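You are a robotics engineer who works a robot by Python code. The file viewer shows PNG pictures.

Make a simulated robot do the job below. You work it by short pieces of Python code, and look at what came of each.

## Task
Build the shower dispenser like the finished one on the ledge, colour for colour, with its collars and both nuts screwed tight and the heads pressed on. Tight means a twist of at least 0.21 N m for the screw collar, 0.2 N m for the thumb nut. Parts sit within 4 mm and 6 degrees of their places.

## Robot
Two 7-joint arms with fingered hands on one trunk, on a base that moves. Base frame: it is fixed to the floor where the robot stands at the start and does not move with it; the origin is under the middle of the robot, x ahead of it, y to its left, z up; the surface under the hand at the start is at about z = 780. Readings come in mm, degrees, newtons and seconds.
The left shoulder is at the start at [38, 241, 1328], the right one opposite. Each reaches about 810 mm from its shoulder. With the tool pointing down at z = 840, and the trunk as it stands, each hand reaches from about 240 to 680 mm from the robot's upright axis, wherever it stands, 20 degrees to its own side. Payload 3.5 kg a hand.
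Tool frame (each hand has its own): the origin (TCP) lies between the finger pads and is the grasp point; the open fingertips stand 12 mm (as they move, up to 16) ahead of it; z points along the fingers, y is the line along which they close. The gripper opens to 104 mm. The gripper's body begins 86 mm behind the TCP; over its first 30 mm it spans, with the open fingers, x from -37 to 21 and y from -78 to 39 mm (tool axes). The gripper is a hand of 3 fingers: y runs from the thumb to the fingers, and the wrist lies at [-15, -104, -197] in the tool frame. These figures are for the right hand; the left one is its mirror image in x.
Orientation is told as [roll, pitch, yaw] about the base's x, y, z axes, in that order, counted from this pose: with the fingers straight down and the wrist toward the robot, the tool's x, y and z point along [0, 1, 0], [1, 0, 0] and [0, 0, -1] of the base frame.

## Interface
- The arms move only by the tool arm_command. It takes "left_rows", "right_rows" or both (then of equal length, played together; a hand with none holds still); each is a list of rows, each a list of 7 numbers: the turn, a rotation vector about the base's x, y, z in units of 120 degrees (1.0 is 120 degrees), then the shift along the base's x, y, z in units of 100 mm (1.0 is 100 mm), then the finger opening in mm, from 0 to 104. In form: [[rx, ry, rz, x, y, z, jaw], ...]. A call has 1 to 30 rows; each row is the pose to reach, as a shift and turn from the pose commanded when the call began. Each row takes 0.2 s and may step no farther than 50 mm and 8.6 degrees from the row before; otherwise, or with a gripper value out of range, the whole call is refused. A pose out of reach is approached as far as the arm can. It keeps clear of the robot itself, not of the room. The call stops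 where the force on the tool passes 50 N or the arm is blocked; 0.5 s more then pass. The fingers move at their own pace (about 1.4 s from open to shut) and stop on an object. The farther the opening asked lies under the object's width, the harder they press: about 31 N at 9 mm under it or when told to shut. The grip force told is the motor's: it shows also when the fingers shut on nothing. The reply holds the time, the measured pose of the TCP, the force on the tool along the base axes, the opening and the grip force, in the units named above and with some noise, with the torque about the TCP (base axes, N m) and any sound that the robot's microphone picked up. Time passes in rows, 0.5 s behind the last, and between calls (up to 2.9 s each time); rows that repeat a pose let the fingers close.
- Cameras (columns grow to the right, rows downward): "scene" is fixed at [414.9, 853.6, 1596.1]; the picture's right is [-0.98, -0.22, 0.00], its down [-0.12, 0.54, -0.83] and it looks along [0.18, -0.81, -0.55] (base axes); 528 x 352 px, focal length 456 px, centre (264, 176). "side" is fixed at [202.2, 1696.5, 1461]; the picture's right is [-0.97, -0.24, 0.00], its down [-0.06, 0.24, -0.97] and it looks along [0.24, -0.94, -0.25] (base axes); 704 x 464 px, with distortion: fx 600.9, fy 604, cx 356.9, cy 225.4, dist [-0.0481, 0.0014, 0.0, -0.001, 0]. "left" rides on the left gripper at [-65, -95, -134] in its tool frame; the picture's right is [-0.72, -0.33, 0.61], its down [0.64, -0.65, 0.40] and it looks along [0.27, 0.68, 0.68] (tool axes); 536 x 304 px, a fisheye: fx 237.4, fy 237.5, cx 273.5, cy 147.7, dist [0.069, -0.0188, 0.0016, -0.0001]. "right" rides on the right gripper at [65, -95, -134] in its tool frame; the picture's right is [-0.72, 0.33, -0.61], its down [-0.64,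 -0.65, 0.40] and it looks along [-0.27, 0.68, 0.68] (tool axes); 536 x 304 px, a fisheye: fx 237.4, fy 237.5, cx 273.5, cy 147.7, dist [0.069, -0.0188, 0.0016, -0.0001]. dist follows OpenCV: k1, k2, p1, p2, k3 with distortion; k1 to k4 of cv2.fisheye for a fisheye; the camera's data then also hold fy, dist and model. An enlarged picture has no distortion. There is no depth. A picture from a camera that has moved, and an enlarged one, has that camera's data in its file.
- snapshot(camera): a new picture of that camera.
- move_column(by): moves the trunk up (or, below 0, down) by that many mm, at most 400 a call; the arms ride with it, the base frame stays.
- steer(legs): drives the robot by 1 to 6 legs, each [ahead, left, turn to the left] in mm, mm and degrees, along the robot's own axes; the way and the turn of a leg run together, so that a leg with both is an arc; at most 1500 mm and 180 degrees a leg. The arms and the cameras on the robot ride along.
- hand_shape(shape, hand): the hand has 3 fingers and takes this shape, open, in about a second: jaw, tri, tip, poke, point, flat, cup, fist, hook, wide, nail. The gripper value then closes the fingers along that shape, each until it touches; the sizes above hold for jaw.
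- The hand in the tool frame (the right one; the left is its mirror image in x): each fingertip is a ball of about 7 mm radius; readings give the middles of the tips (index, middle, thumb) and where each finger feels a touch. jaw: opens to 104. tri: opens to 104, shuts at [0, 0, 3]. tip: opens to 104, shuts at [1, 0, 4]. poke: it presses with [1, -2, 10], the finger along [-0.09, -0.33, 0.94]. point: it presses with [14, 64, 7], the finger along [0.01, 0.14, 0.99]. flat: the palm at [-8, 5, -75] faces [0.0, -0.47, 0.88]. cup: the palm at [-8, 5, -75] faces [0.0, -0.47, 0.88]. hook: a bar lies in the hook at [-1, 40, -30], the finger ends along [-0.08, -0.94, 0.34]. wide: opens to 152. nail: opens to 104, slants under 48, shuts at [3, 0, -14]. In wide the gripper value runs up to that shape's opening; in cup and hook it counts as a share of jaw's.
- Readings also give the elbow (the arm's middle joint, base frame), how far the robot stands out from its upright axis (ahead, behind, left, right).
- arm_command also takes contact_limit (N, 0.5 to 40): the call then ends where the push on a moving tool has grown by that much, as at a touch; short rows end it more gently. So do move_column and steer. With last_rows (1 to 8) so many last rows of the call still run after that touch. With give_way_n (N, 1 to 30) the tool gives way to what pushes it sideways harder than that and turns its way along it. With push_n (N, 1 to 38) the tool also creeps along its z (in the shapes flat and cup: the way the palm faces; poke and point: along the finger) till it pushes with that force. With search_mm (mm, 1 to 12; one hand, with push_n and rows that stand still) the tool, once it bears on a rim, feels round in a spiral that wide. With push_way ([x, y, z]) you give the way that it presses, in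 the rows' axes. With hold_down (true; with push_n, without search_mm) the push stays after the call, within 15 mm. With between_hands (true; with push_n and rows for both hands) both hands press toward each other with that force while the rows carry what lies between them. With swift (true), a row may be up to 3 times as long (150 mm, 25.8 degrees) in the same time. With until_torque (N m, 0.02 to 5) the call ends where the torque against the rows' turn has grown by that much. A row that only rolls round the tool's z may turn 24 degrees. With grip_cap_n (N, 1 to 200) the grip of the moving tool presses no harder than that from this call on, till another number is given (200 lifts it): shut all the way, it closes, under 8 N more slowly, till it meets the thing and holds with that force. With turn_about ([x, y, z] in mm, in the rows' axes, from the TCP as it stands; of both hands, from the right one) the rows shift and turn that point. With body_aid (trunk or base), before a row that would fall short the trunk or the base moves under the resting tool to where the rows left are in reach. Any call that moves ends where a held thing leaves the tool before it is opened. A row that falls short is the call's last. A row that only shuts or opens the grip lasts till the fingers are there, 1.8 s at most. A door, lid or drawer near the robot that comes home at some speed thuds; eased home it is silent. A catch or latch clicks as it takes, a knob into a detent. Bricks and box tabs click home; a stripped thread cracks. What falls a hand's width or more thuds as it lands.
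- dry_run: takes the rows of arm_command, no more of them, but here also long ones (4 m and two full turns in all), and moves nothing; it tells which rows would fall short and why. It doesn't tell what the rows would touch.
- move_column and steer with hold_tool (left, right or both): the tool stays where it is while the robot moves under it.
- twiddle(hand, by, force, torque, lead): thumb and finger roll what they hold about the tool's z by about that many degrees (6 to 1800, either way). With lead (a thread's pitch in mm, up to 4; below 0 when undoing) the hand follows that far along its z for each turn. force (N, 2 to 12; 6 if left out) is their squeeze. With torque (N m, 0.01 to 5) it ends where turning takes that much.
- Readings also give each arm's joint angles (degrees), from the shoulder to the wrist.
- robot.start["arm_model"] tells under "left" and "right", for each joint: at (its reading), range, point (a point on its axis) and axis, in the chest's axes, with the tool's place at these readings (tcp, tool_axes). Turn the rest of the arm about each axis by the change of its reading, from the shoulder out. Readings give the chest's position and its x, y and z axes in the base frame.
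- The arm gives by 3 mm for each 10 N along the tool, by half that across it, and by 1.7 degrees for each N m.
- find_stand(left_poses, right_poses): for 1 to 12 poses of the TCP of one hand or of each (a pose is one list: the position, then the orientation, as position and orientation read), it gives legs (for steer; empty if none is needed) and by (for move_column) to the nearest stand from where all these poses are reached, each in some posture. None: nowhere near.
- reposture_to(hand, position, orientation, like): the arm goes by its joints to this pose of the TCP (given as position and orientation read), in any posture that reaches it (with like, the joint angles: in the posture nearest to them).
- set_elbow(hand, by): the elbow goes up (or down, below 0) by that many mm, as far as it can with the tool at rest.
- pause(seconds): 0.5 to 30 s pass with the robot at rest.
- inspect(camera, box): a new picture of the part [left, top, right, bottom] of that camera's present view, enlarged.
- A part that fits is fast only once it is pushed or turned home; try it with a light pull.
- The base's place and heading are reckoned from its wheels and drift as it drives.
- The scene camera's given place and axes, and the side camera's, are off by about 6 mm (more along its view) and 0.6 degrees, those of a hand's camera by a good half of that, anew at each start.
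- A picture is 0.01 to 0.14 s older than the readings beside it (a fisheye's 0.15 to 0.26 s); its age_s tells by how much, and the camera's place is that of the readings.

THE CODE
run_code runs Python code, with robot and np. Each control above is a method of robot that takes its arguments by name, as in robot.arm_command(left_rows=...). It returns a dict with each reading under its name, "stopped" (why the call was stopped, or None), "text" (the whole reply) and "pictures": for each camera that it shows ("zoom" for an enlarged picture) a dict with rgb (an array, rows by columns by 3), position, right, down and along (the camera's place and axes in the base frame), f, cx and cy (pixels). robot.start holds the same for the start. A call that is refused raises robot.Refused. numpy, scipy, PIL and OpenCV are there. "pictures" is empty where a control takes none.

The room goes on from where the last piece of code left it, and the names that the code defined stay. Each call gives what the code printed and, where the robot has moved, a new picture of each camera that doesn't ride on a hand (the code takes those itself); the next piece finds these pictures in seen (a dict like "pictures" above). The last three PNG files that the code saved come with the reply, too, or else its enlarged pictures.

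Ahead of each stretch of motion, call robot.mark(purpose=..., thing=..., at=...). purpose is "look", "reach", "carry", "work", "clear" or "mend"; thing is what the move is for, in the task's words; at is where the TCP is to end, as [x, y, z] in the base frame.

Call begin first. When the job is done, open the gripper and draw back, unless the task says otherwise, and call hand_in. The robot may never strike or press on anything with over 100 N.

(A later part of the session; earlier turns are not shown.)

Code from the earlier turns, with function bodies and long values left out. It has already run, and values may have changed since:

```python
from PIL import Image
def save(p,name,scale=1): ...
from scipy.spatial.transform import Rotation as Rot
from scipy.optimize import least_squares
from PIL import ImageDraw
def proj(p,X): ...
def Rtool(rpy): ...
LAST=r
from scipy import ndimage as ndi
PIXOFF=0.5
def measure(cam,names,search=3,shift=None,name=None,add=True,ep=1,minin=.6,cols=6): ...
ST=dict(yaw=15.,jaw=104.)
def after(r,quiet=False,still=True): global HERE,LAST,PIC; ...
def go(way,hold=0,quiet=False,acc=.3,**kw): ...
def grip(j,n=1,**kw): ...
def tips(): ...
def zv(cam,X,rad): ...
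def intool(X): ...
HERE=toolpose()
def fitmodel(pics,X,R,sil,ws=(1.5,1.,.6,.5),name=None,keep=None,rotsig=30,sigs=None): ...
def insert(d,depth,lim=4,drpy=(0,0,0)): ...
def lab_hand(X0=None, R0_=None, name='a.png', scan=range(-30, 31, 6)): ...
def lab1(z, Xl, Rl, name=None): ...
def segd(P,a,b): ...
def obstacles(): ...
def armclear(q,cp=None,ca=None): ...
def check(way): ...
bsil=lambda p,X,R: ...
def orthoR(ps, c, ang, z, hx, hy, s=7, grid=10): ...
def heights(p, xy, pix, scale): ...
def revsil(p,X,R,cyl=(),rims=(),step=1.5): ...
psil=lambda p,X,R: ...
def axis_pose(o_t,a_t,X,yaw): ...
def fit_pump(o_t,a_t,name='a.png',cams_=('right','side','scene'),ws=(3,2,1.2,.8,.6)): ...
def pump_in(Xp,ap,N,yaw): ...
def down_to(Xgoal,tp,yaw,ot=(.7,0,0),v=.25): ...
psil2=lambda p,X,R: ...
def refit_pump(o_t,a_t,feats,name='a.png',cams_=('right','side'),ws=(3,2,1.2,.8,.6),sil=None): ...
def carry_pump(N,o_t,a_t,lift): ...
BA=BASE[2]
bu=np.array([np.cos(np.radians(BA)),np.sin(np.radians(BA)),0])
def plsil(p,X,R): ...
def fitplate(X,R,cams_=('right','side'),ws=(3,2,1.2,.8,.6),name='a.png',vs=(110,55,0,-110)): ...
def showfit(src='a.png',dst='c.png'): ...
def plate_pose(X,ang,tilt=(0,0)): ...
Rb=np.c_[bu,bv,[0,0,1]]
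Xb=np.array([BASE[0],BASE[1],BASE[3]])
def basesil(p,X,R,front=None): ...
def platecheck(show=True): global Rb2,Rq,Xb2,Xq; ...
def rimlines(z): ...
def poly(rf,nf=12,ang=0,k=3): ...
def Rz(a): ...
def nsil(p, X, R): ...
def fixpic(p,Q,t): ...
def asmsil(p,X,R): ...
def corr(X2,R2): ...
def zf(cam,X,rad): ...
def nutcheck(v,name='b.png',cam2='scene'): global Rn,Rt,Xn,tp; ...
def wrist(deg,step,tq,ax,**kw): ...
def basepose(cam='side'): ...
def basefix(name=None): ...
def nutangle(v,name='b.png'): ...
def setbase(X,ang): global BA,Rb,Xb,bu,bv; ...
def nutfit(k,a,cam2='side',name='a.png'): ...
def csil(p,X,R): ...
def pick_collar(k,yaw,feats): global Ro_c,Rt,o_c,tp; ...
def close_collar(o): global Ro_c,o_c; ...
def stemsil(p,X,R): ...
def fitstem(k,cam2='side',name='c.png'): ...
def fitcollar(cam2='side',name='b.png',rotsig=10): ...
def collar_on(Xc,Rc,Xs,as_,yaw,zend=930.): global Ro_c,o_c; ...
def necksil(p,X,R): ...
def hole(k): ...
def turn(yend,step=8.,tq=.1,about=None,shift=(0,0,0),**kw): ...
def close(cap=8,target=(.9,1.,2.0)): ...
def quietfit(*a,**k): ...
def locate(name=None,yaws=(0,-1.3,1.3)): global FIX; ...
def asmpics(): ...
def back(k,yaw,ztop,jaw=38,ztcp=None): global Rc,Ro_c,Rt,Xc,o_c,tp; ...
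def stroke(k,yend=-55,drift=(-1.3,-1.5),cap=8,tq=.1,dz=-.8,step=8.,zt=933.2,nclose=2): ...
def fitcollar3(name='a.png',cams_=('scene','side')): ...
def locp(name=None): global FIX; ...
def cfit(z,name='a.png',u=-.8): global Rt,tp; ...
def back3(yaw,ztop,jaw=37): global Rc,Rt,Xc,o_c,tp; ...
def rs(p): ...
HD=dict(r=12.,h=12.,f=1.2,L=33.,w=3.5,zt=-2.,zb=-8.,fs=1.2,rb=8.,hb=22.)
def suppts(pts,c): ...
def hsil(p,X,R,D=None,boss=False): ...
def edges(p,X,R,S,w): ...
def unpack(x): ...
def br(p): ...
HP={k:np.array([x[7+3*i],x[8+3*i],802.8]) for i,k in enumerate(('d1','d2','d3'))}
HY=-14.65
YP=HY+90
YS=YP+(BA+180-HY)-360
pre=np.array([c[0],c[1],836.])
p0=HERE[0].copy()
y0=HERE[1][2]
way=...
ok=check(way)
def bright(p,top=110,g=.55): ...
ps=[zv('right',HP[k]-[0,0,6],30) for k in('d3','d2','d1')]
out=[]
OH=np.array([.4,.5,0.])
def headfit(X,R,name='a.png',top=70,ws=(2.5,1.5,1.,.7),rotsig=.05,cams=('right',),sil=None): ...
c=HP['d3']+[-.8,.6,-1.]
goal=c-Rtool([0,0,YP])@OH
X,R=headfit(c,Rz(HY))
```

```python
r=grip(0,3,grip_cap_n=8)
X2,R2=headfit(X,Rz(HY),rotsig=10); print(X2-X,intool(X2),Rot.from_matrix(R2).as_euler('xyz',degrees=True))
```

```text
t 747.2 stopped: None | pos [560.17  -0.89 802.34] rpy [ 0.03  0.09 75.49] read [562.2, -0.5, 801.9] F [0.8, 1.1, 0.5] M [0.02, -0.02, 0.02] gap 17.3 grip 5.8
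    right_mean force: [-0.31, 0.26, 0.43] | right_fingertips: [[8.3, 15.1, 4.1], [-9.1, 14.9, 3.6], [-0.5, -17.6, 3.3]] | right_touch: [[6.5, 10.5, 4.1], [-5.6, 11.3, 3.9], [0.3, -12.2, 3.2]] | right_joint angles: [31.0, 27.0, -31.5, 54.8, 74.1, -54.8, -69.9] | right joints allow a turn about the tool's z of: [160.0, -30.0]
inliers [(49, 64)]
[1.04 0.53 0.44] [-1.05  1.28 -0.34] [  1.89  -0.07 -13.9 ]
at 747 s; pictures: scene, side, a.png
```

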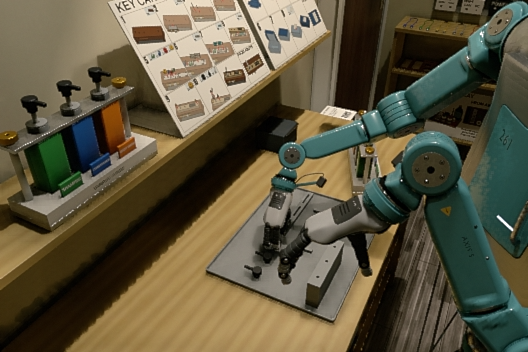

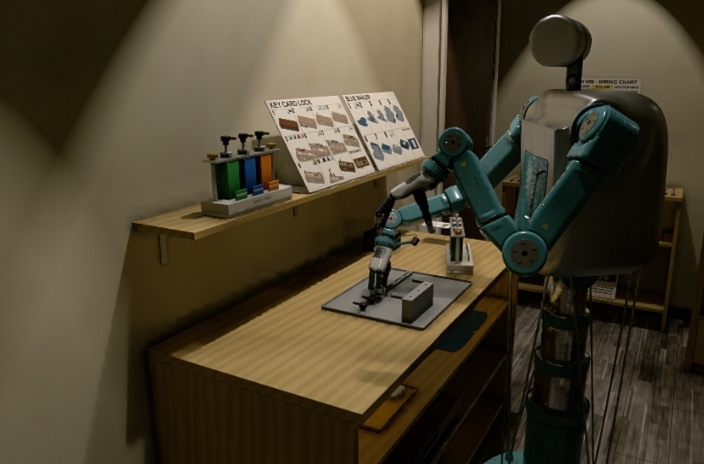

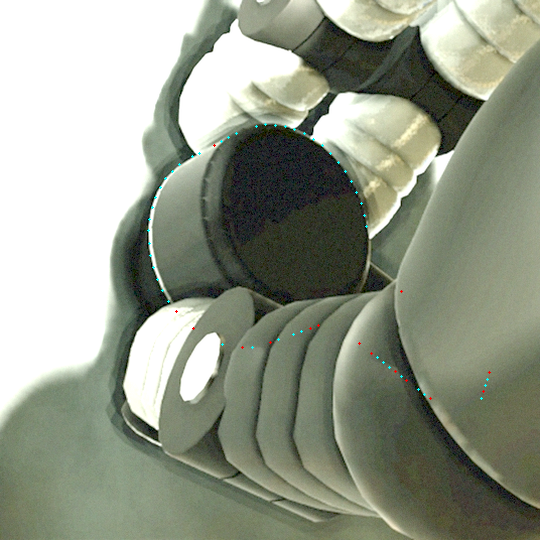

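```python
o_h=intool(X2); Ro_h=HERE[2].T@Rz(HY)
H=hole('N3'); hov=np.array([H[0],H[1],990.])-Rtool([0,0,YS])@o_h
p0=HERE[0].copy()
way=[dict(p=p0+[0,0,45],yaw=YP,v=.45,r=18),dict(p=[520,-200,975],yaw=15,v=1,r=70),dict(p=[440,-450,1012],yaw=-68,v=1,r=40),dict(p=hov+[0,0,14],yaw=YS,v=.6,r=10),dict(p=hov,v=.3)]
if check(way):
    robot.mark(purpose='carry',thing='head',at=[float(H[0]),float(H[1]),969.])
    r=go(way,hold=1)
    save(PIC,'b.png',2)
```

```text
25 rows; arm clearance 116, lowest elbow 1103; every row is in reach
t 752.6 stopped: None | pos [ 380.49 -485.36  986.87] rpy [ -0.27  -0.26 -83.22] read [380.1, -485.2, 987.0] F [-0.7, 0.0, -0.2] M [0.0, 0.01, 0.0] gap 15.2 grip 8.0
    right_fingertips: [[9.5, 13.5, 4.5], [-9.1, 14.9, 3.6], [-0.5, -17.6, 3.3]] | right_touch: [[6.2, 9.8, 4.4], [-5.6, 10.2, 4.3], [-0.6, -12.3, 2.7]] | right_joint angles: [-27.7, 38.4, 47.5, 108.2, 13.4, -94.1, 70.2] | right joints allow a turn about the tool's z of: [30.0, -220.0]
at 753 s; pictures: scene, side, b.png
```

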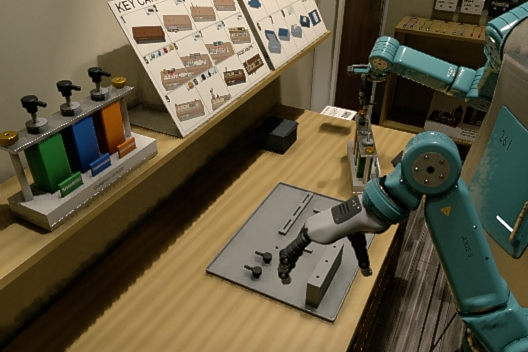

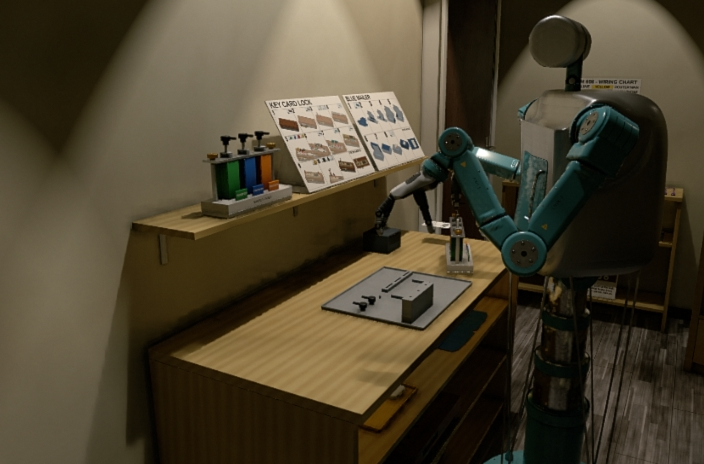

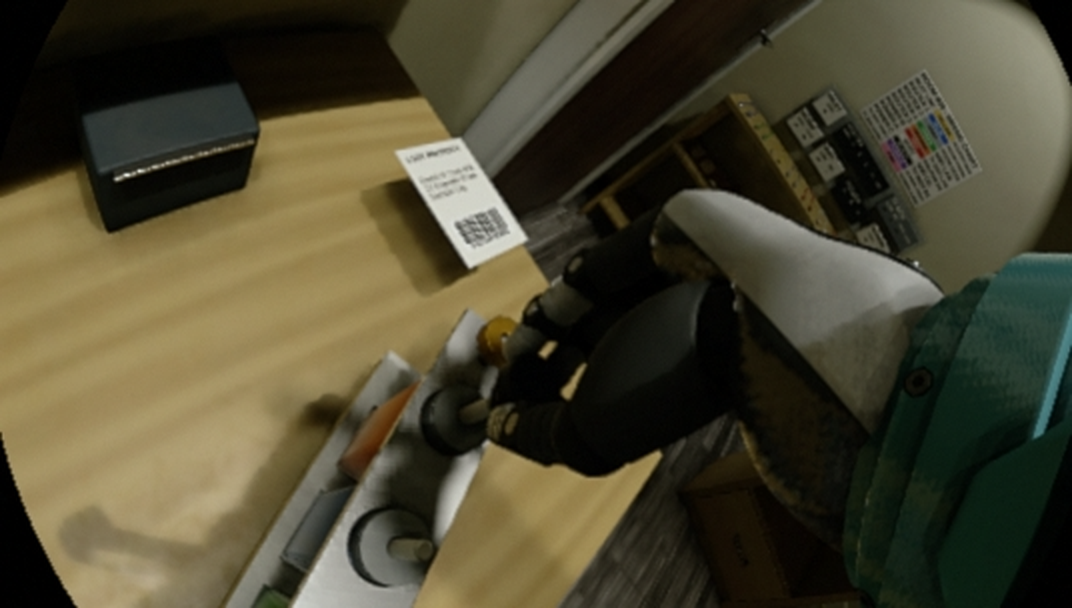

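```python
tp,Rt=locp()
Xh=tp+Rt@o_h; Rh=Rt@Ro_h
ps=[zf('right',Xh-[0,0,22],45),zv('scene',Xh-[0,0,20],45),zv('side',Xh-[0,0,20],45)]
out=[]
for p in ps:
    a=bright(p,130)['rgb'].astype(np.uint8); h=a.shape[0]; c0=(a.shape[1]-h)//2
    out.append(np.array(Image.fromarray(a[:,c0:c0+h]).resize((540,540),Image.LANCZOS)))
Image.fromarray(np.hstack(out)).save('a.png')
print(tp,(Xh-Xb)@Rb)
```

```text
locp [192 205] true TCP minus told [0.33 1.47 4.24] turn [ 0.4   0.04 -0.2 ]
[ 380.82 -483.89  991.11] [  2.15 -66.47 178.17]
at 753 s; pictures: a.png
```

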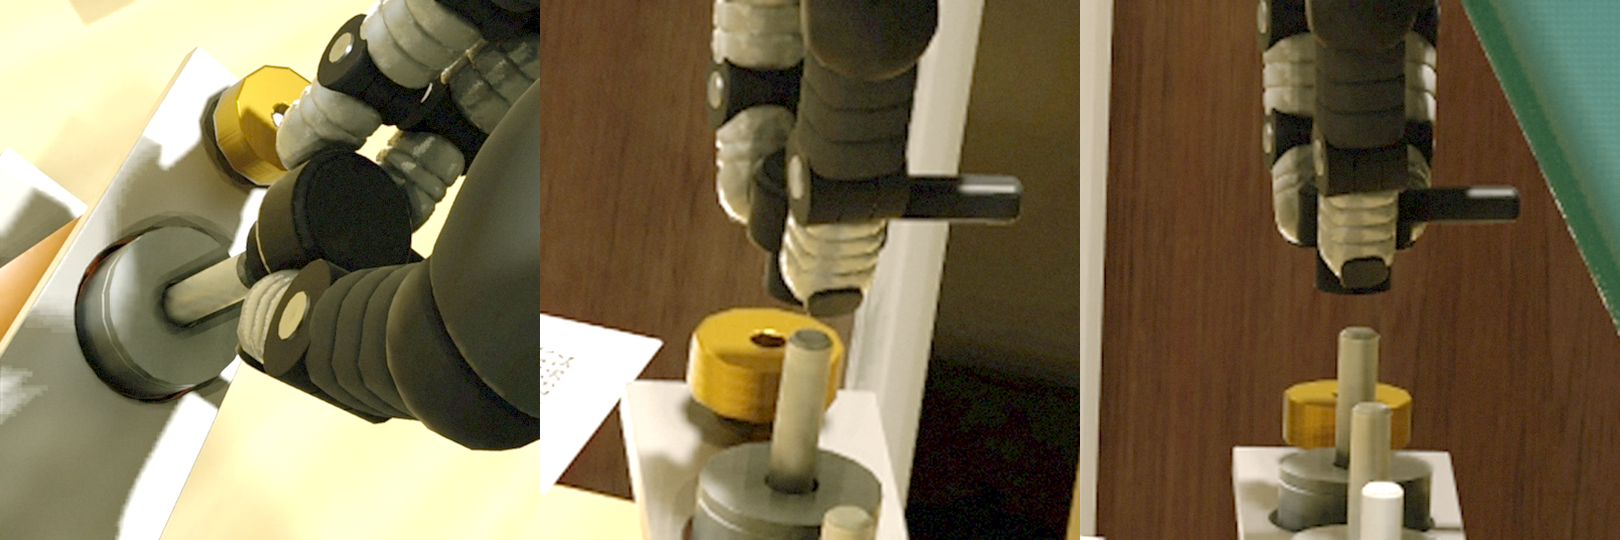

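```python
def fit2d(p,X,R,sil,ws=(2,1.2,.8,.5),keep=None,search=3.):
    # translation across the line of sight only
    X=np.array(X,float); c=np.asarray(p['position']); w=(X-c)/np.linalg.norm(X-c); a=np.cross(w,[0,0,1]); a/=np.linalg.norm(a); b=np.cross(w,a); B=np.stack([a,b],1)
    im=ndi.gaussian_filter(np.sqrt(np.asarray(p['rgb'],np.float32)+8),(1,1,0)); S=sil(p,X,R)
    if keep: S=S[keep(S)]
    P0=X+S[:,:3]@R.T; N=S[:,3:]@R.T
    def samp(P): 
        uv=proj(p,P)-PIXOFF; return np.stack([ndi.map_coordinates(im[...,k],[uv[...,1],uv[...,0]],order=1,mode='nearest') for k in range(3)],-1)
    g=np.arange(-search,search+.01,.2); G=np.stack(np.meshgrid(g,g,indexing='ij'),-1)@B.T
    P=P0[None,None]+G[:,:,None]; sc=np.sqrt(np.linalg.norm(samp(P+.3*N)-samp(P-.3*N),axis=-1)).mean(-1); sc=ndi.gaussian_filter(sc,.8)
    i,j=np.unravel_index(sc.argmax(),sc.shape); d=G[i,j].copy()
    for w_ in (.6,.5):
        ts=np.arange(-w_-.3,w_+.31,.05); pr=samp((P0+d)[:,None]+N[:,None]*ts[None,:,None]); gg=np.linalg.norm(ndi.gaussian_filter1d(pr,2,axis=1,order=1),axis=-1)[:,6:-6]; t2=ts[6:-6]; bb=gg.argmax(1); aa=gg.max(1)
        ok=(bb>0)&(bb<len(t2)-1)&(aa>.03); gw=np.clip(gg-.7*aa[:,None],0,None); off=(gw*t2).sum(1)/(gw.sum(1)+1e-9)
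        s=least_squares(lambda x:np.r_[(N@B@x-off)[ok],x/20],np.zeros(2),loss='cauchy',f_scale=.2); d=d+B@s.x
    inl=ok&(np.abs(N@B@s.x-off)<.3); return X+d,B,(P0+d,inl)
def drawfits(ps,marks,name='a.png'):
    out=[]
    for p,ms in zip(ps,marks):
        k=540/p['rgb'].shape[0]; im=Image.fromarray(np.asarray(p['rgb']).astype(np.uint8)); im=im.resize((int(im.width*k),540),Image.LANCZOS); d=ImageDraw.Draw(im)
        for P,inl in ms:
            for (u,v),e in zip(proj(p,P)*k,inl): d.ellipse([u-1,v-1,u+1,v+1],fill=(0,255,255) if e else (255,0,0))
        a=np.array(im); c=(a.shape[1]-540)//2; out.append(a[:,c:c+540])
    Image.fromarray(np.hstack(out)).save(name)
HD['rb']=7.4; HD['hb']=20.
def hsil2(p,X,R):
    S=hsil(p,X,R); c=(np.asarray(p['position'])-X)@R
    if np.linalg.norm(c)<400: return S[S[:,0]<HD['r']+2]
    return np.vstack([S[S[:,0]>HD['r']+5],revsil(p,X,R,[(-19,-13,HD['rb'])],[(-HD['hb'],HD['rb'],'near')],step=.7)])
def ssil(p,X,R):   # origin: stem top
    c=(np.asarray(p['position'])-X)@R
    if np.linalg.norm(c)<400: return revsil(p,X,R,[(-26,-6,3.95),(-39,-33,16.1)],[(-29,15.95,'far'),(-29,4.7,'near'),(-29,15.95,'near')],step=1.)
    return revsil(p,X,R,[(-14,-1.5,3.95)],[(0,3.4,'far')],step=.7)
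def relhead(k,Xh,Rh,name='a.png',rad=42):
    Xs=np.r_[hole(k)[:2],958.7]; mid=(Xh+Xs)/2-[0,0,6]
    ps=[bright(p,130) for p in (zf('right',mid-[0,0,8],rad),zv('scene',mid,rad),zv('side',mid,rad))]; A=[];b=[];marks=[]
    for p,wt in zip(ps,(1,1,1)):
        s,Bs,m1=fit2d(p,Xs,np.eye(3),ssil); h,Bh,m2=fit2d(p,Xh+(s-Xs),Rh,hsil2,search=3.6); marks.append([m1,m2])
        A.append(Bh.T*wt); b.append(Bh.T@(h-(s-Xs)-Xh)*wt); print('stem',(s-Xs)@Bs,m1[1].mean().round(2),'head',(h-Xh)@Bh,m2[1].mean().round(2))
    A=np.vstack(A); b=np.concatenate(b); d=np.linalg.lstsq(A,b,rcond=None)[0]; drawfits(ps,marks,name)
    print('res',A@d-b,'head origin minus stem top (u,v,z)',(Xh+d-Xs)@Rb); return Xh+d-Xs,ps
e,ps=relhead('N3',Xh,Rh)
```

```text
stem [ 0.15 -0.27] 0.76 head [0.33 0.02] 0.74
stem [-0.39  0.32] 0.79 head [2.14 0.89] 0.53
stem [-0.27  0.31] 0.94 head [0.03 1.96] 0.64
res [ 0.38 -0.31 -1.39  0.49  0.95 -0.24] head origin minus stem top (u,v,z) [ 0.81  0.19 31.11]
at 753 s; pictures: a.png
```

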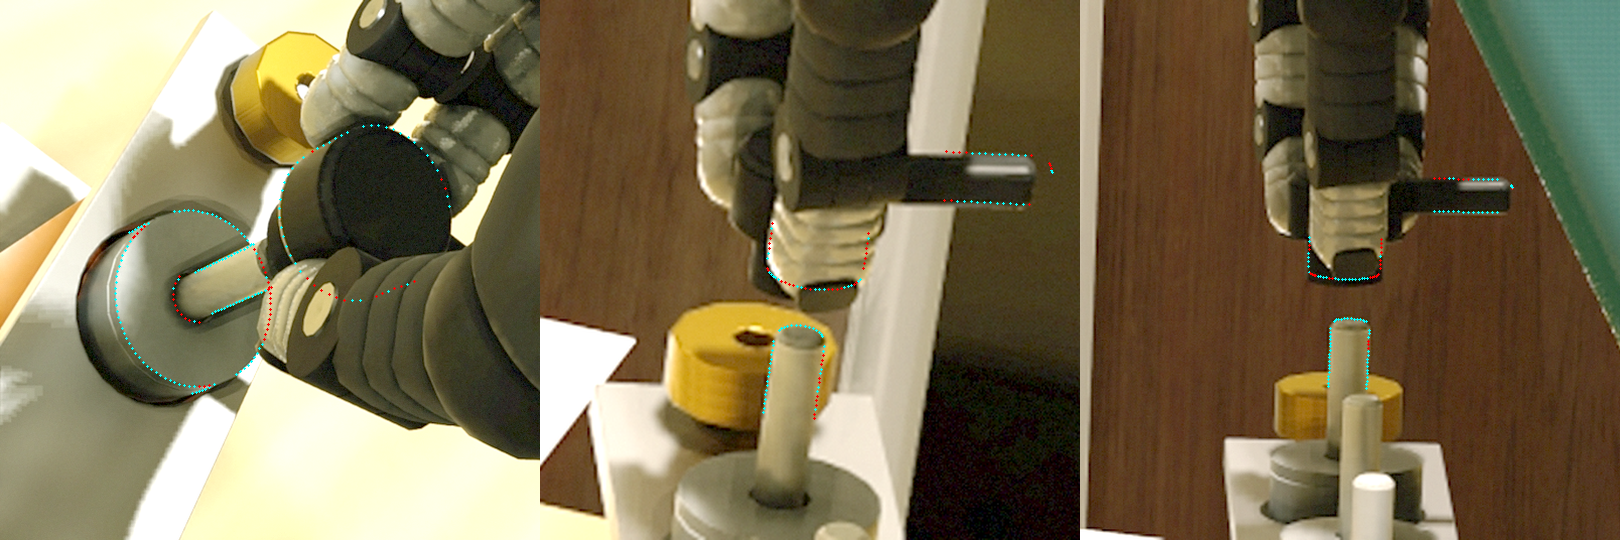

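```python
HD['hb']=21.1
def hsil2(p,X,R):
    S=hsil(p,X,R); c=(np.asarray(p['position'])-X)@R
    if np.linalg.norm(c)<400:
        S=S[S[:,0]<HD['r']+2]; return S[~((S[:,1]*np.sign(c[1])>5)&(S[:,0]>-9))]
    sp=S[S[:,0]>HD['r']+8]; sp=np.vstack([sp,sp[sp[:,0]>HD['L']-1.9]]*1)
    bs=revsil(p,X,R,[(-20,-14,HD['rb'])],[(-HD['hb'],HD['rb'],'near')],step=.6)
    if np.linalg.norm(c)<1800: bs=bs[bs[:,0]<-4]
    return np.vstack([sp,bs])
e,ps=relhead('N3',Xh+Rb@np.array([-.3,-1,-1.]),Rh)
```

```text
stem [ 0.05 -0.25] 0.8 head [0.55 0.14] 0.85
stem [-0.4   0.32] 0.79 head [1.83 0.44] 0.7
stem [-0.27  0.31] 0.98 head [-0.37  1.58] 0.71
res [ 0.23 -0.23 -1.3   0.61  1.03 -0.41] head origin minus stem top (u,v,z) [ 0.87  0.02 30.86]
at 753 s; pictures: a.png
```

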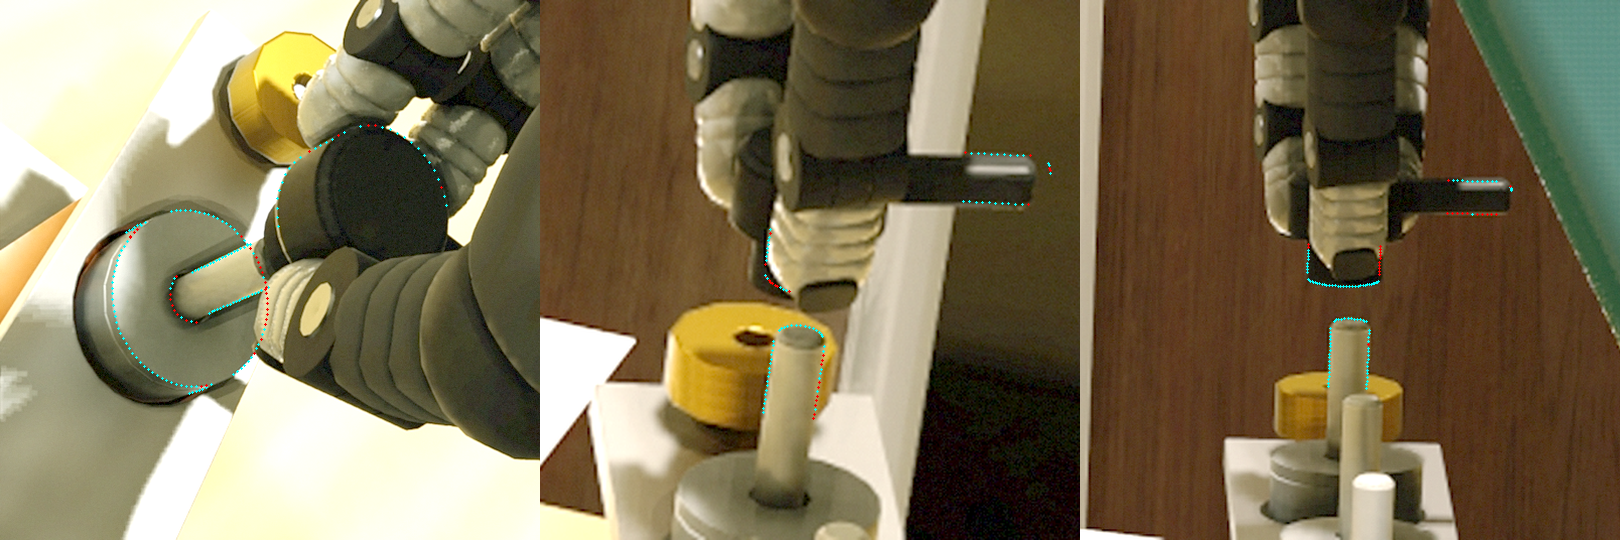

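```python
def relhead(k,Xh,Rh,name='a.png',rad=42):
    Xs=np.r_[hole(k)[:2],958.7]; mid=(Xh+Xs)/2-[0,0,6]
    ps=[bright(p,130) for p in (zf('right',mid-[0,0,8],rad),zv('side',mid,rad),zv('scene',mid,rad))]; A=[];b=[];marks=[]; d=np.zeros(3)
    for i,p in enumerate(ps):
        s,Bs,m1=fit2d(p,Xs,np.eye(3),ssil,search=2.); h,Bh,m2=fit2d(p,Xh+d+(s-Xs),Rh,hsil2,search=3. if i<2 else .8); marks.append([m1,m2])
        A.append(Bh.T); b.append(Bh.T@(h-(s-Xs)-Xh)); print('stem',(s-Xs)@Bs,m1[1].mean().round(2),'head',(h-Xh)@Bh,m2[1].mean().round(2))
        if i>0: d=np.linalg.lstsq(np.vstack(A),np.concatenate(b),rcond=None)[0]; print('  res',np.vstack(A)@d-np.concatenate(b),'head origin minus stem top (u,v,z)',(Xh+d-Xs)@Rb)
    drawfits(ps,marks,name); return Xh+d-Xs,ps
e,ps=relhead('N3',Xh+Rb@np.array([-.3,-1,-1.]),Rh)
```

```text
stem [ 0.06 -0.25] 0.77 head [0.53 0.19] 0.88
stem [-0.28  0.32] 0.96 head [-0.36  1.59] 0.7
  res [-0.24  0.26  0.31 -0.17] head origin minus stem top (u,v,z) [ 1.59  0.17 30.66]
stem [-0.4   0.32] 0.79 head [-0.16  0.63] 0.72
  res [-0.25  0.08  0.28 -0.47 -0.03  0.45] head origin minus stem top (u,v,z) [ 1.61  0.2  30.97]
at 753 s; pictures: a.png
```

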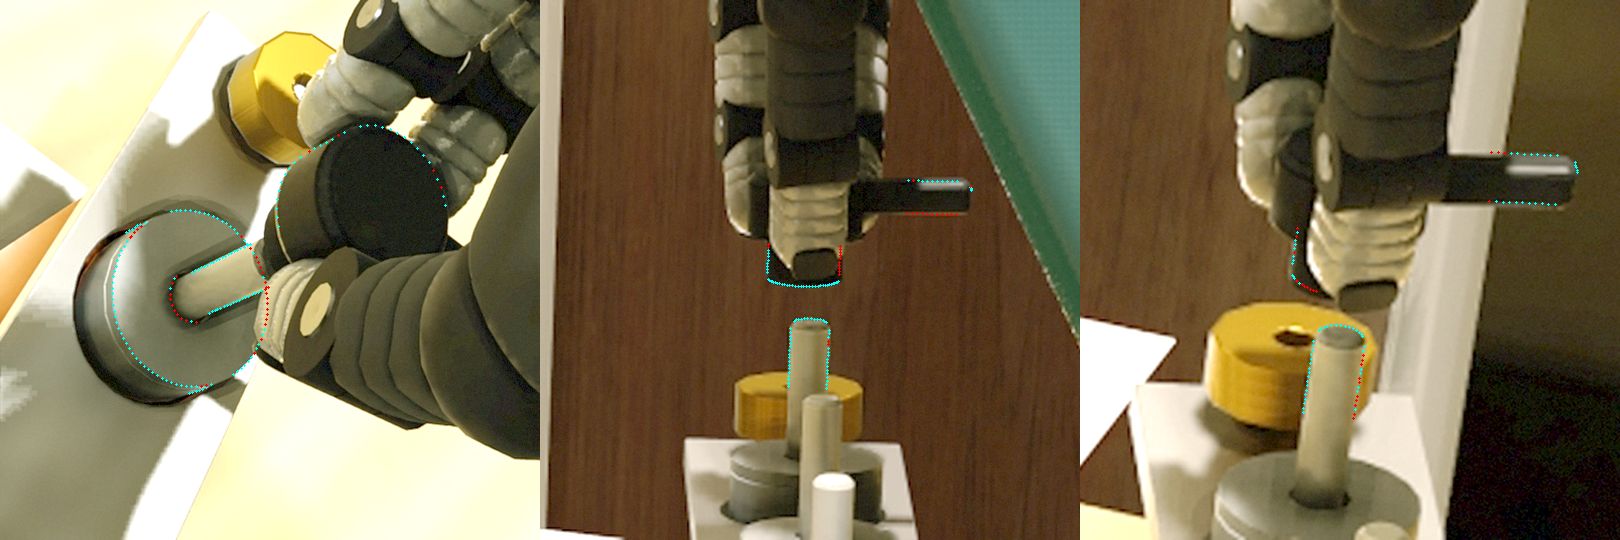

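```python
Xs=np.r_[hole('N3')[:2],958.7]; Xh1=Xs+e
pz=[bright(zf('right',Xh1-[0,0,8],24),90),bright(zv('side',Xh1-[0,0,8]-8*bu,30),130),bright(zv('scene',Xh1-[0,0,8]-8*bu,30),130)]
def hsil3(p,X,R):
    c=(np.asarray(p['position'])-X)@R
    if np.linalg.norm(c)<400: return hsil2(p,X,R)
    S=hsil(p,X,R); sp=S[S[:,0]>HD['r']+5]
    bs=revsil(p,X,R,[(-20,-14,HD['rb'])],[(-HD['hb'],HD['rb'],'near')],step=.6)
    bs=bs[bs[:,0]<-4] if np.linalg.norm(c)<1800 else bs[bs[:,0]<5]
    return np.vstack([sp,bs])
X3,R3=fitmodel(pz,Xh1,Rh,hsil3,ws=(.8,.6,.5,.5),rotsig=8,name='a.png')
print((X3-Xs)@Rb,Rot.from_matrix(Rb.T@R3).as_euler('xyz',degrees=True),Rot.from_matrix(Rb.T@Rh).as_euler('xyz',degrees=True))
```

```text
inliers [(13, 18), (61, 66), (51, 54)]
[ 1.9  -1.15 29.7 ] [  -3.75   -1.01 -178.53] [ -0.05  -0.3  179.27]
at 753 s; pictures: a.png
```

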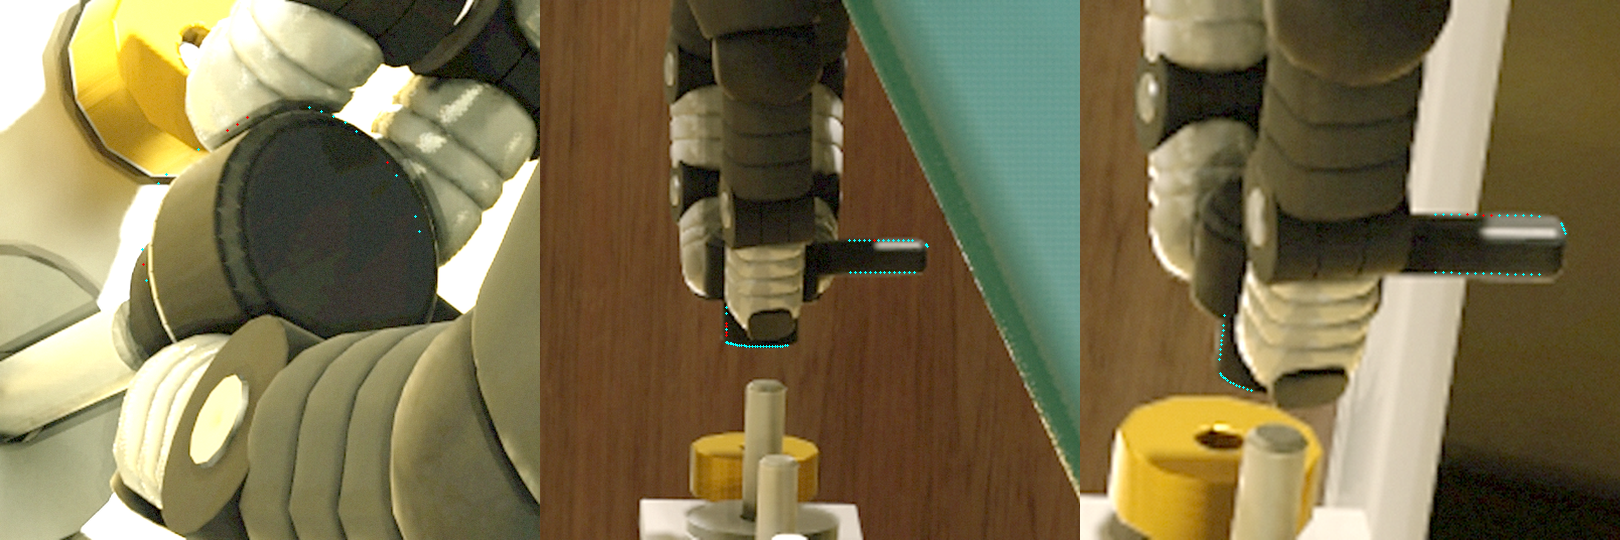

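```python
def hsilh(p,X,R):
    c=(np.asarray(p['position'])-X)@R; S=hsil(p,X,R); S=S[S[:,0]<HD['r']+2]; S=S[~((S[:,1]*np.sign(c[1])>5)&(S[:,0]>-9))]
    B=revsil(p,X,R,[],[(-HD['hb'],HD['rb'],'near')],step=.8); B=B[B[:,0]<-4.5]
    T=revsil(p,X,R,[],[(0,HD['r'],'near')],step=1.); T=T[T[:,1]*np.sign(c[1])<8]
    sp=np.array([[x,-np.sign(c[1])*HD['w'],HD['zt']-.4,0,-np.sign(c[1])*.8,.6] for x in (12.5,13,13.5,14,14.5)])
    return np.vstack([S,B,T,sp])
Xa,_,_=fit2d(pz[0],Xh1,Rh,hsil2)
X3,R3=fitmodel(pz[:1],Xa,Rh,hsilh,ws=(1.,.8,.6,.5),rotsig=8,name='a.png')
print((X3-Xs)@Rb,Rot.from_matrix(Rb.T@R3).as_euler('xyz',degrees=True),'boss mouth',(X3-HD['hb']*R3[:,2]-Xs)@Rb)
X4,R4=fitmodel(pz[1:],Xh1,R3,hsil3,ws=(.8,.6,.5,.5),rotsig=8,name='b.png')
print((X4-Xs)@Rb,Rot.from_matrix(Rb.T@R4).as_euler('xyz',degrees=True))
```

```text
inliers [(49, 55)]
[ 3.42  3.58 35.58] [ -0.44  -1.23 179.1 ] boss mouth [ 2.98  3.75 14.49]
inliers [(63, 68), (52, 54)]
[ 1.96 -1.15 29.68] [  -4.3    -1.17 -178.93]
at 753 s; pictures: a.png, b.png
```

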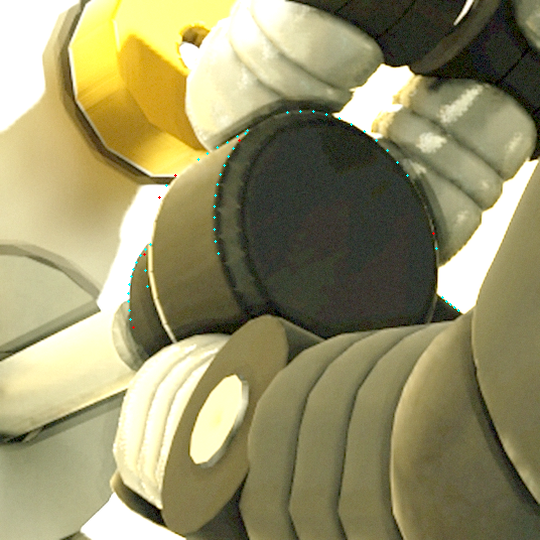

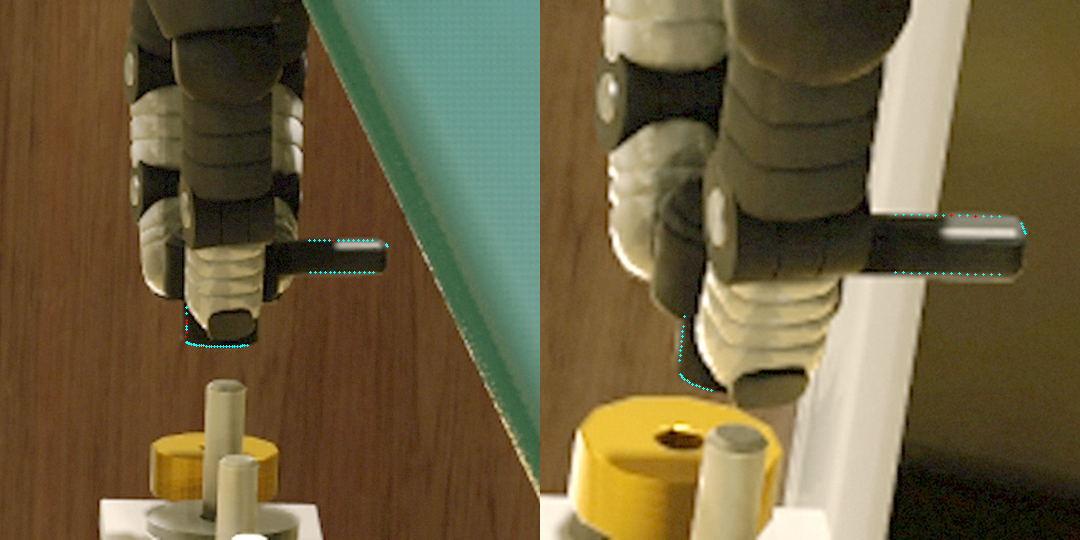

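```python
def lower_head(k,e,gap=2.5,dyaw=0.):
    d=-np.array([e[0],e[1],0])+[0,0,HD['hb']+gap-e[2]]
    n=3; rows=[[0,0,dyaw/120*min(1,(i+1)/n),*(d*min(1,(i+1)/n)/100),0] for i in range(n+1)]
    r=robot.arm_command(right_rows=rows); return after(r)
t0=HERE[0].copy(); e0=e.copy(); e=Rb@np.array([1.4,.2,30.6])
r=lower_head('N3',e)
tp,Rt=locp()
e,ps=relhead('N3',Xs+e0+(HERE[0]-t0),Rh)
```

```text
t 753.7 stopped: None | pos [ 379.7  -486.03  981.95] rpy [ -0.21  -0.35 -83.03] read [379.2, -485.1, 980.5] F [-0.3, 0.4, -0.7] M [0.01, 0.01, -0.03] gap 15.2 grip 8.1
    right_fingertips: [[9.5, 13.5, 4.5], [-9.1, 14.9, 3.6], [-0.5, -17.6, 3.3]] | right_touch: [[6.8, 9.9, 3.7], [-5.1, 9.9, 4.1], [-0.7, -12.6, 3.5]] | right_joint angles: [-27.7, 37.9, 47.0, 107.6, 12.9, -93.0, 70.3] | right joints allow a turn about the tool's z of: [110.0, -220.0]
locp [199 224] true TCP minus told [0.82 1.98 1.91] turn [ 0.02  0.07 -0.3 ]
stem [ 0.04 -0.21] 0.74 head [0.12 1.62] 0.91
stem [-0.27 -0.95] 0.77 head [-0.22  1.75] 0.73
  res [-0.01  0.01  0.01 -0.01] head origin minus stem top (u,v,z) [ 0.68 -0.34 23.29]
stem [-0.4  -0.02] 0.62 head [-0.21  1.85] 0.7
  res [ 0.01 -0.17  0.04 -0.26 -0.1   0.41] head origin minus stem top (u,v,z) [ 0.66 -0.33 23.55]
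at 754 s; pictures: scene, side, a.png
```

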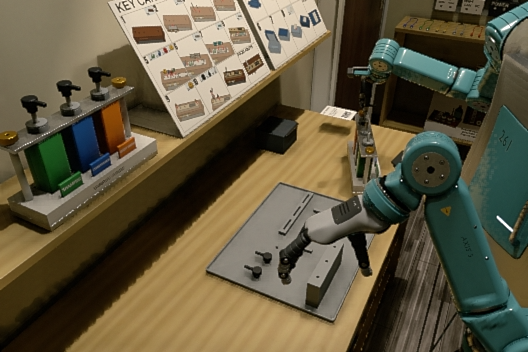

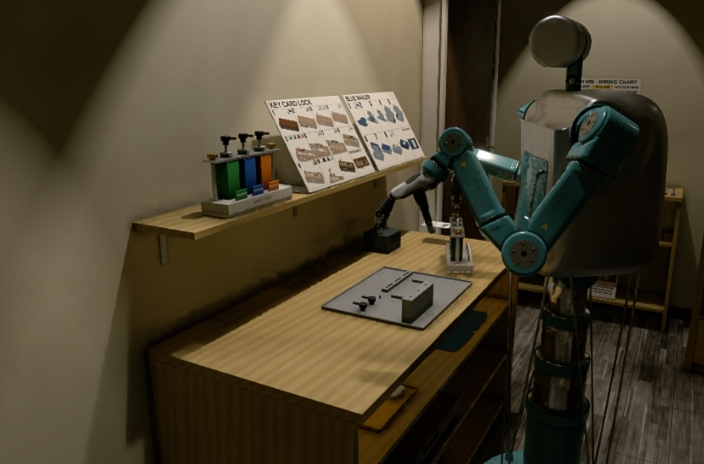

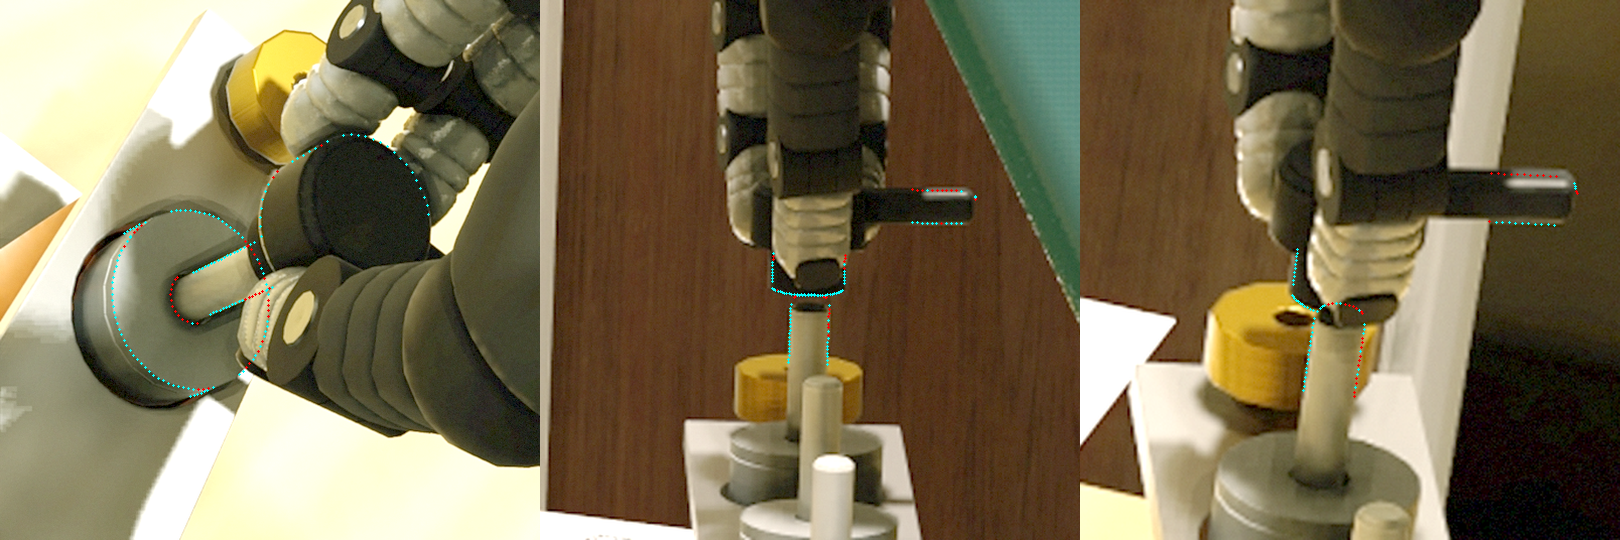

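```python
def sink(n,step=1.2,lat=(0,0,0),**kw):
    lat=np.array(lat,float); z0=LAST['right_position'][2]
    rows=[[0,0,0,*((lat*min(1,(i+1)/2)+[0,0,-step*(i+1)])/100),0] for i in range(n)]
    r=robot.arm_command(right_rows=rows,**kw); after(r); print('sank',z0-r['right_position'][2]); return r
r=sink(12,1.3,lat=-.4*bu,contact_limit=3)
def headlook(k,name='a.png',rad=42,z=958.):
    mid=np.r_[hole(k)[:2],z]
    ps=[bright(p,130) for p in (zv('right',mid-[0,0,6],rad),zv('side',mid,rad),zv('scene',mid,rad))]; drawfits(ps,[[]]*3,name); return ps
ps=headlook('N3')
```

```text
t 756.0 stopped: stopped in row 9 (right hand): the force on the tool changed by as much as was asked; the commanded pose now lies on the row's line, as far along as the tool got | pos [ 377.9  -487.67  975.14] rpy [ -0.24  -0.33 -83.16] read [379.2, -485.8, 975.2] F [-0.2, 0.4, -0.6] M [0.0, -0.01, -0.03] gap 16.9 grip 8.1
    right_fingertips: [[8.7, 14.1, 3.3], [-8.3, 15.2, 2.0], [-0.1, -18.0, 3.7]] | right_touch: [[6.5, 10.3, 3.5], [-6.3, 10.4, 3.0], [-1.0, -12.0, 2.4]] | right_joint angles: [-27.7, 37.3, 46.5, 107.0, 12.3, -91.9, 70.4] | right joints allow a turn about the tool's z of: [40.0, -210.0] | stopped in row 9 (right hand): the force on the tool changed by as much as was asked; the commanded pose now lies on the row's line, as far along as the tool got
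sank 5.2999999999999545
at 756 s; pictures: scene, side, a.png
```

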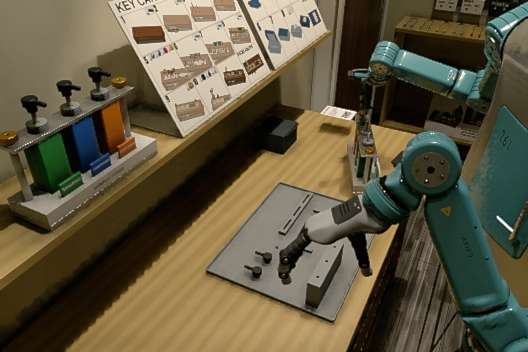

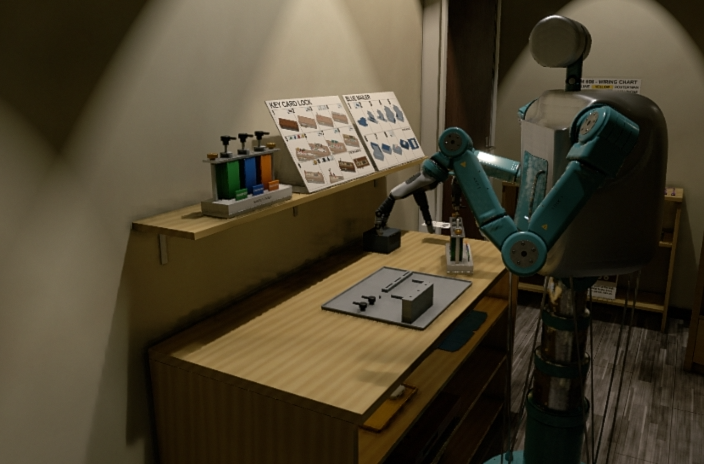

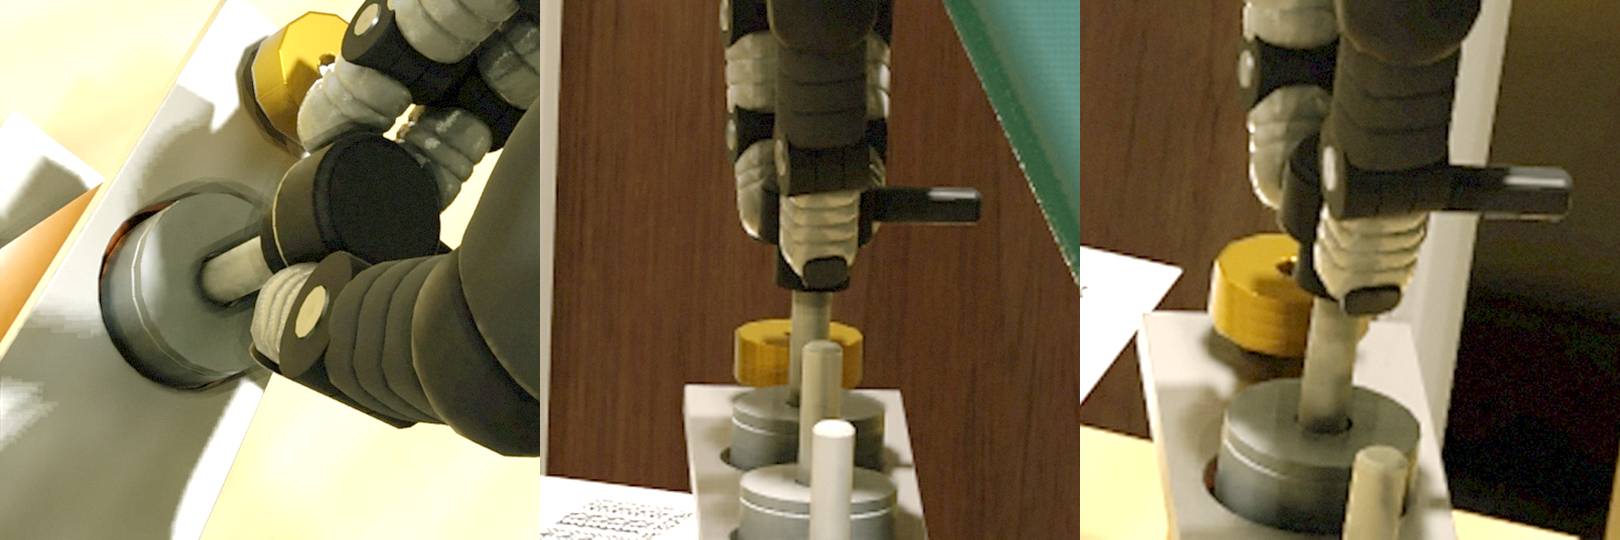

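```python
def headz(k,zg,Rh,name='b.png'):
    Xs=np.r_[hole(k)[:2],958.7]; X=np.r_[hole(k)[:2],zg]; p=bright(zv('side',X-[0,0,16],40),130)
    s,Bs,m1=fit2d(p,Xs,np.eye(3),lambda p,X,R:revsil(p,X,R,[(-39,-33,16.1),(-27,-20,3.95)],[(-29,15.95,'far')],step=.8),search=1.2)
    h,Bh,m2=fit2d(p,X,Rh,hsil2,search=3.6); drawfits([p],[[m1,m2]],name)
    d=Bh.T@(h-X); zz=zg-(d[1]-.3)/abs(Bh[2,1]); print('collar',(s-Xs)@Bs,'head',d,m2[1].mean().round(2),'origin z %.1f, top %.1f'%(zz,zz+1.7)); return zz
z1=headz('N3',976,Rh)
robot.mark(purpose='work',thing='head',at=[float(H[0]),float(H[1]),968.])
r=grip(0,2,grip_cap_n=20)
r=sink(12,1.2,contact_limit=14)
z2=headz('N3',max(969,z1-4),Rh)
```

```text
collar [0.14 0.36] head [ 0.52 -0.15] 0.81 origin z 976.5, top 978.2
t 756.7 stopped: None | pos [ 378.06 -487.81  975.17] rpy [ -0.23  -0.35 -83.15] read [379.3, -485.9, 975.2] F [-0.7, -0.4, 0.0] M [0.03, 0.0, -0.01] gap 15.3 grip 20.2
    right_mean force: [-0.13, -0.19, 0.14] | right_fingertips: [[9.5, 12.6, 3.4], [-8.3, 15.2, 2.0], [0.5, -16.0, 2.6]] | right_touch: [[7.2, 9.9, 4.1], [-5.6, 10.2, 3.4], [-1.2, -11.4, 2.9]] | right_joint angles: [-27.7, 37.3, 46.5, 106.9, 12.3, -91.9, 70.4] | right joints allow a turn about the tool's z of: [40.0, -210.0]
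t 759.4 stopped: None | pos [ 379.29 -486.03  966.85] rpy [  0.24  -0.36 -83.02] read [378.7, -486.1, 965.8] F [-2.0, 0.9, 10.0] M [0.02, 0.0, 0.01] gap 15.1 grip 20.3
    right_fingertips: [[9.8, 12.7, 3.5], [-8.3, 15.2, 2.0], [0.5, -16.0, 2.6]] | right_touch: [[6.2, 10.6, 4.6], [-6.4, 10.9, 3.4], [-0.6, -12.6, 3.3]] | right_joint angles: [-27.2, 36.7, 45.7, 105.7, 11.7, -90.3, 70.5] | right joints allow a turn about the tool's z of: [40.0, -170.0] | heard: snap
sank 9.400000000000091
collar [-0.24  0.48] head [-0.27  3.13] 0.63 origin z 969.6, top 971.3
at 759 s; pictures: scene, side, b.png
```

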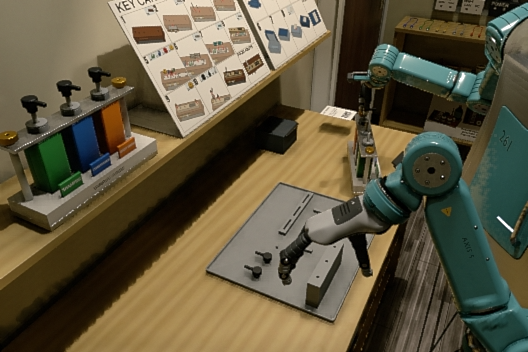

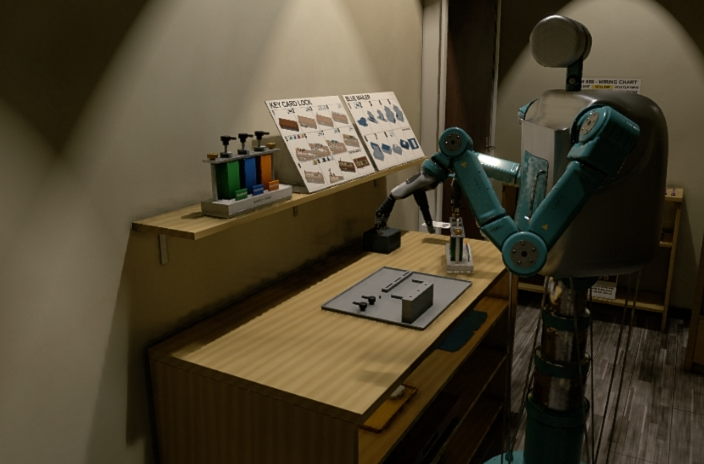

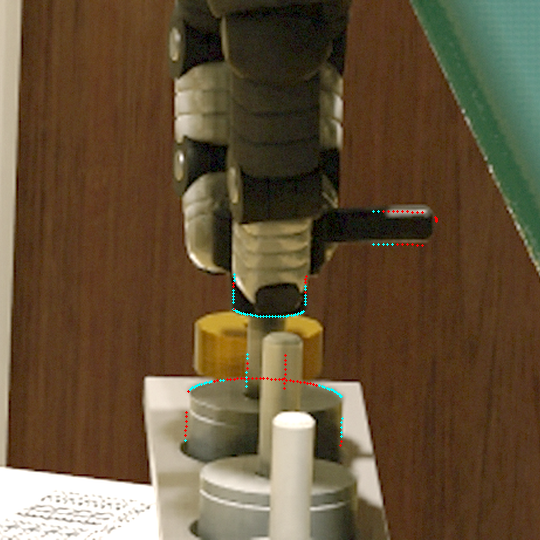

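```python
def spoutyaw(k,z=970.,name='a.png',hand=False):
    X=np.r_[hole(k)[:2],z]; R=Rb@Rz(180); out=[]; pz=[]; marks=[]
    for cam in ('scene','side'):
        p=bright(zv(cam,X-[0,0,4]-20*bu,20),130); pz.append(p)
        sp=lambda p,X,R:(lambda S:S[S[:,0]>HD['r']+4])(hsil(p,X,R))
        h,B,m=fit2d(p,X,R,sp,search=2.); marks.append([m])
        xs=np.arange(17,31.1,.5); sl=[]
        c=(np.asarray(p['position'])-h)@R; zc=(HD['zt']+HD['zb'])/2; n=np.cross([1,0,0],np.array([20,0,zc])-c); n/=np.linalg.norm(n); n*=np.sign(n[2])
        im=ndi.gaussian_filter(np.sqrt(np.asarray(p['rgb'],np.float32)+8),(1,1,0)); hw=abs(n[1])*(HD['w']-1.2)+abs(n[2])*1.8+1.2
        for s in (1,-1):
            ts=np.arange(-1.2,1.21,.04); P=np.array([[[x_,0,zc]+s*n*(hw+t) for t in ts] for x_ in xs])@R.T+h; uv=proj(p,P)-PIXOFF
            pr=np.stack([ndi.map_coordinates(im[...,j],[uv[...,1],uv[...,0]],order=1) for j in range(3)],-1); g=np.linalg.norm(ndi.gaussian_filter1d(pr,3,axis=1,order=1),axis=-1)
            gw=np.clip(g-.7*g.max(1)[:,None],0,None); off=s*(gw*ts).sum(1)/gw.sum(1)
            q=least_squares(lambda a:a[0]+a[1]*(xs-24)-off,[0,0],loss='cauchy',f_scale=.1).x; sl.append(np.degrees(q[1]))
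        print(cam,'slopes',np.round(sl,2),'= yaw if level',np.round(np.array(sl)/n[1],1),'n',n,'shift',(h-X)@B)
    drawfits(pz,marks,name)
spoutyaw('N3')
```

```text
scene slopes [6.04 0.29] = yaw if level [14.2  0.7] n [-0.    0.43  0.9 ] shift [-0.85 -0.63]
side slopes [0.87 4.25] = yaw if level [ 3.9 19.3] n [-0.    0.22  0.98] shift [-0.97  0.14]
at 759 s; pictures: a.png
```

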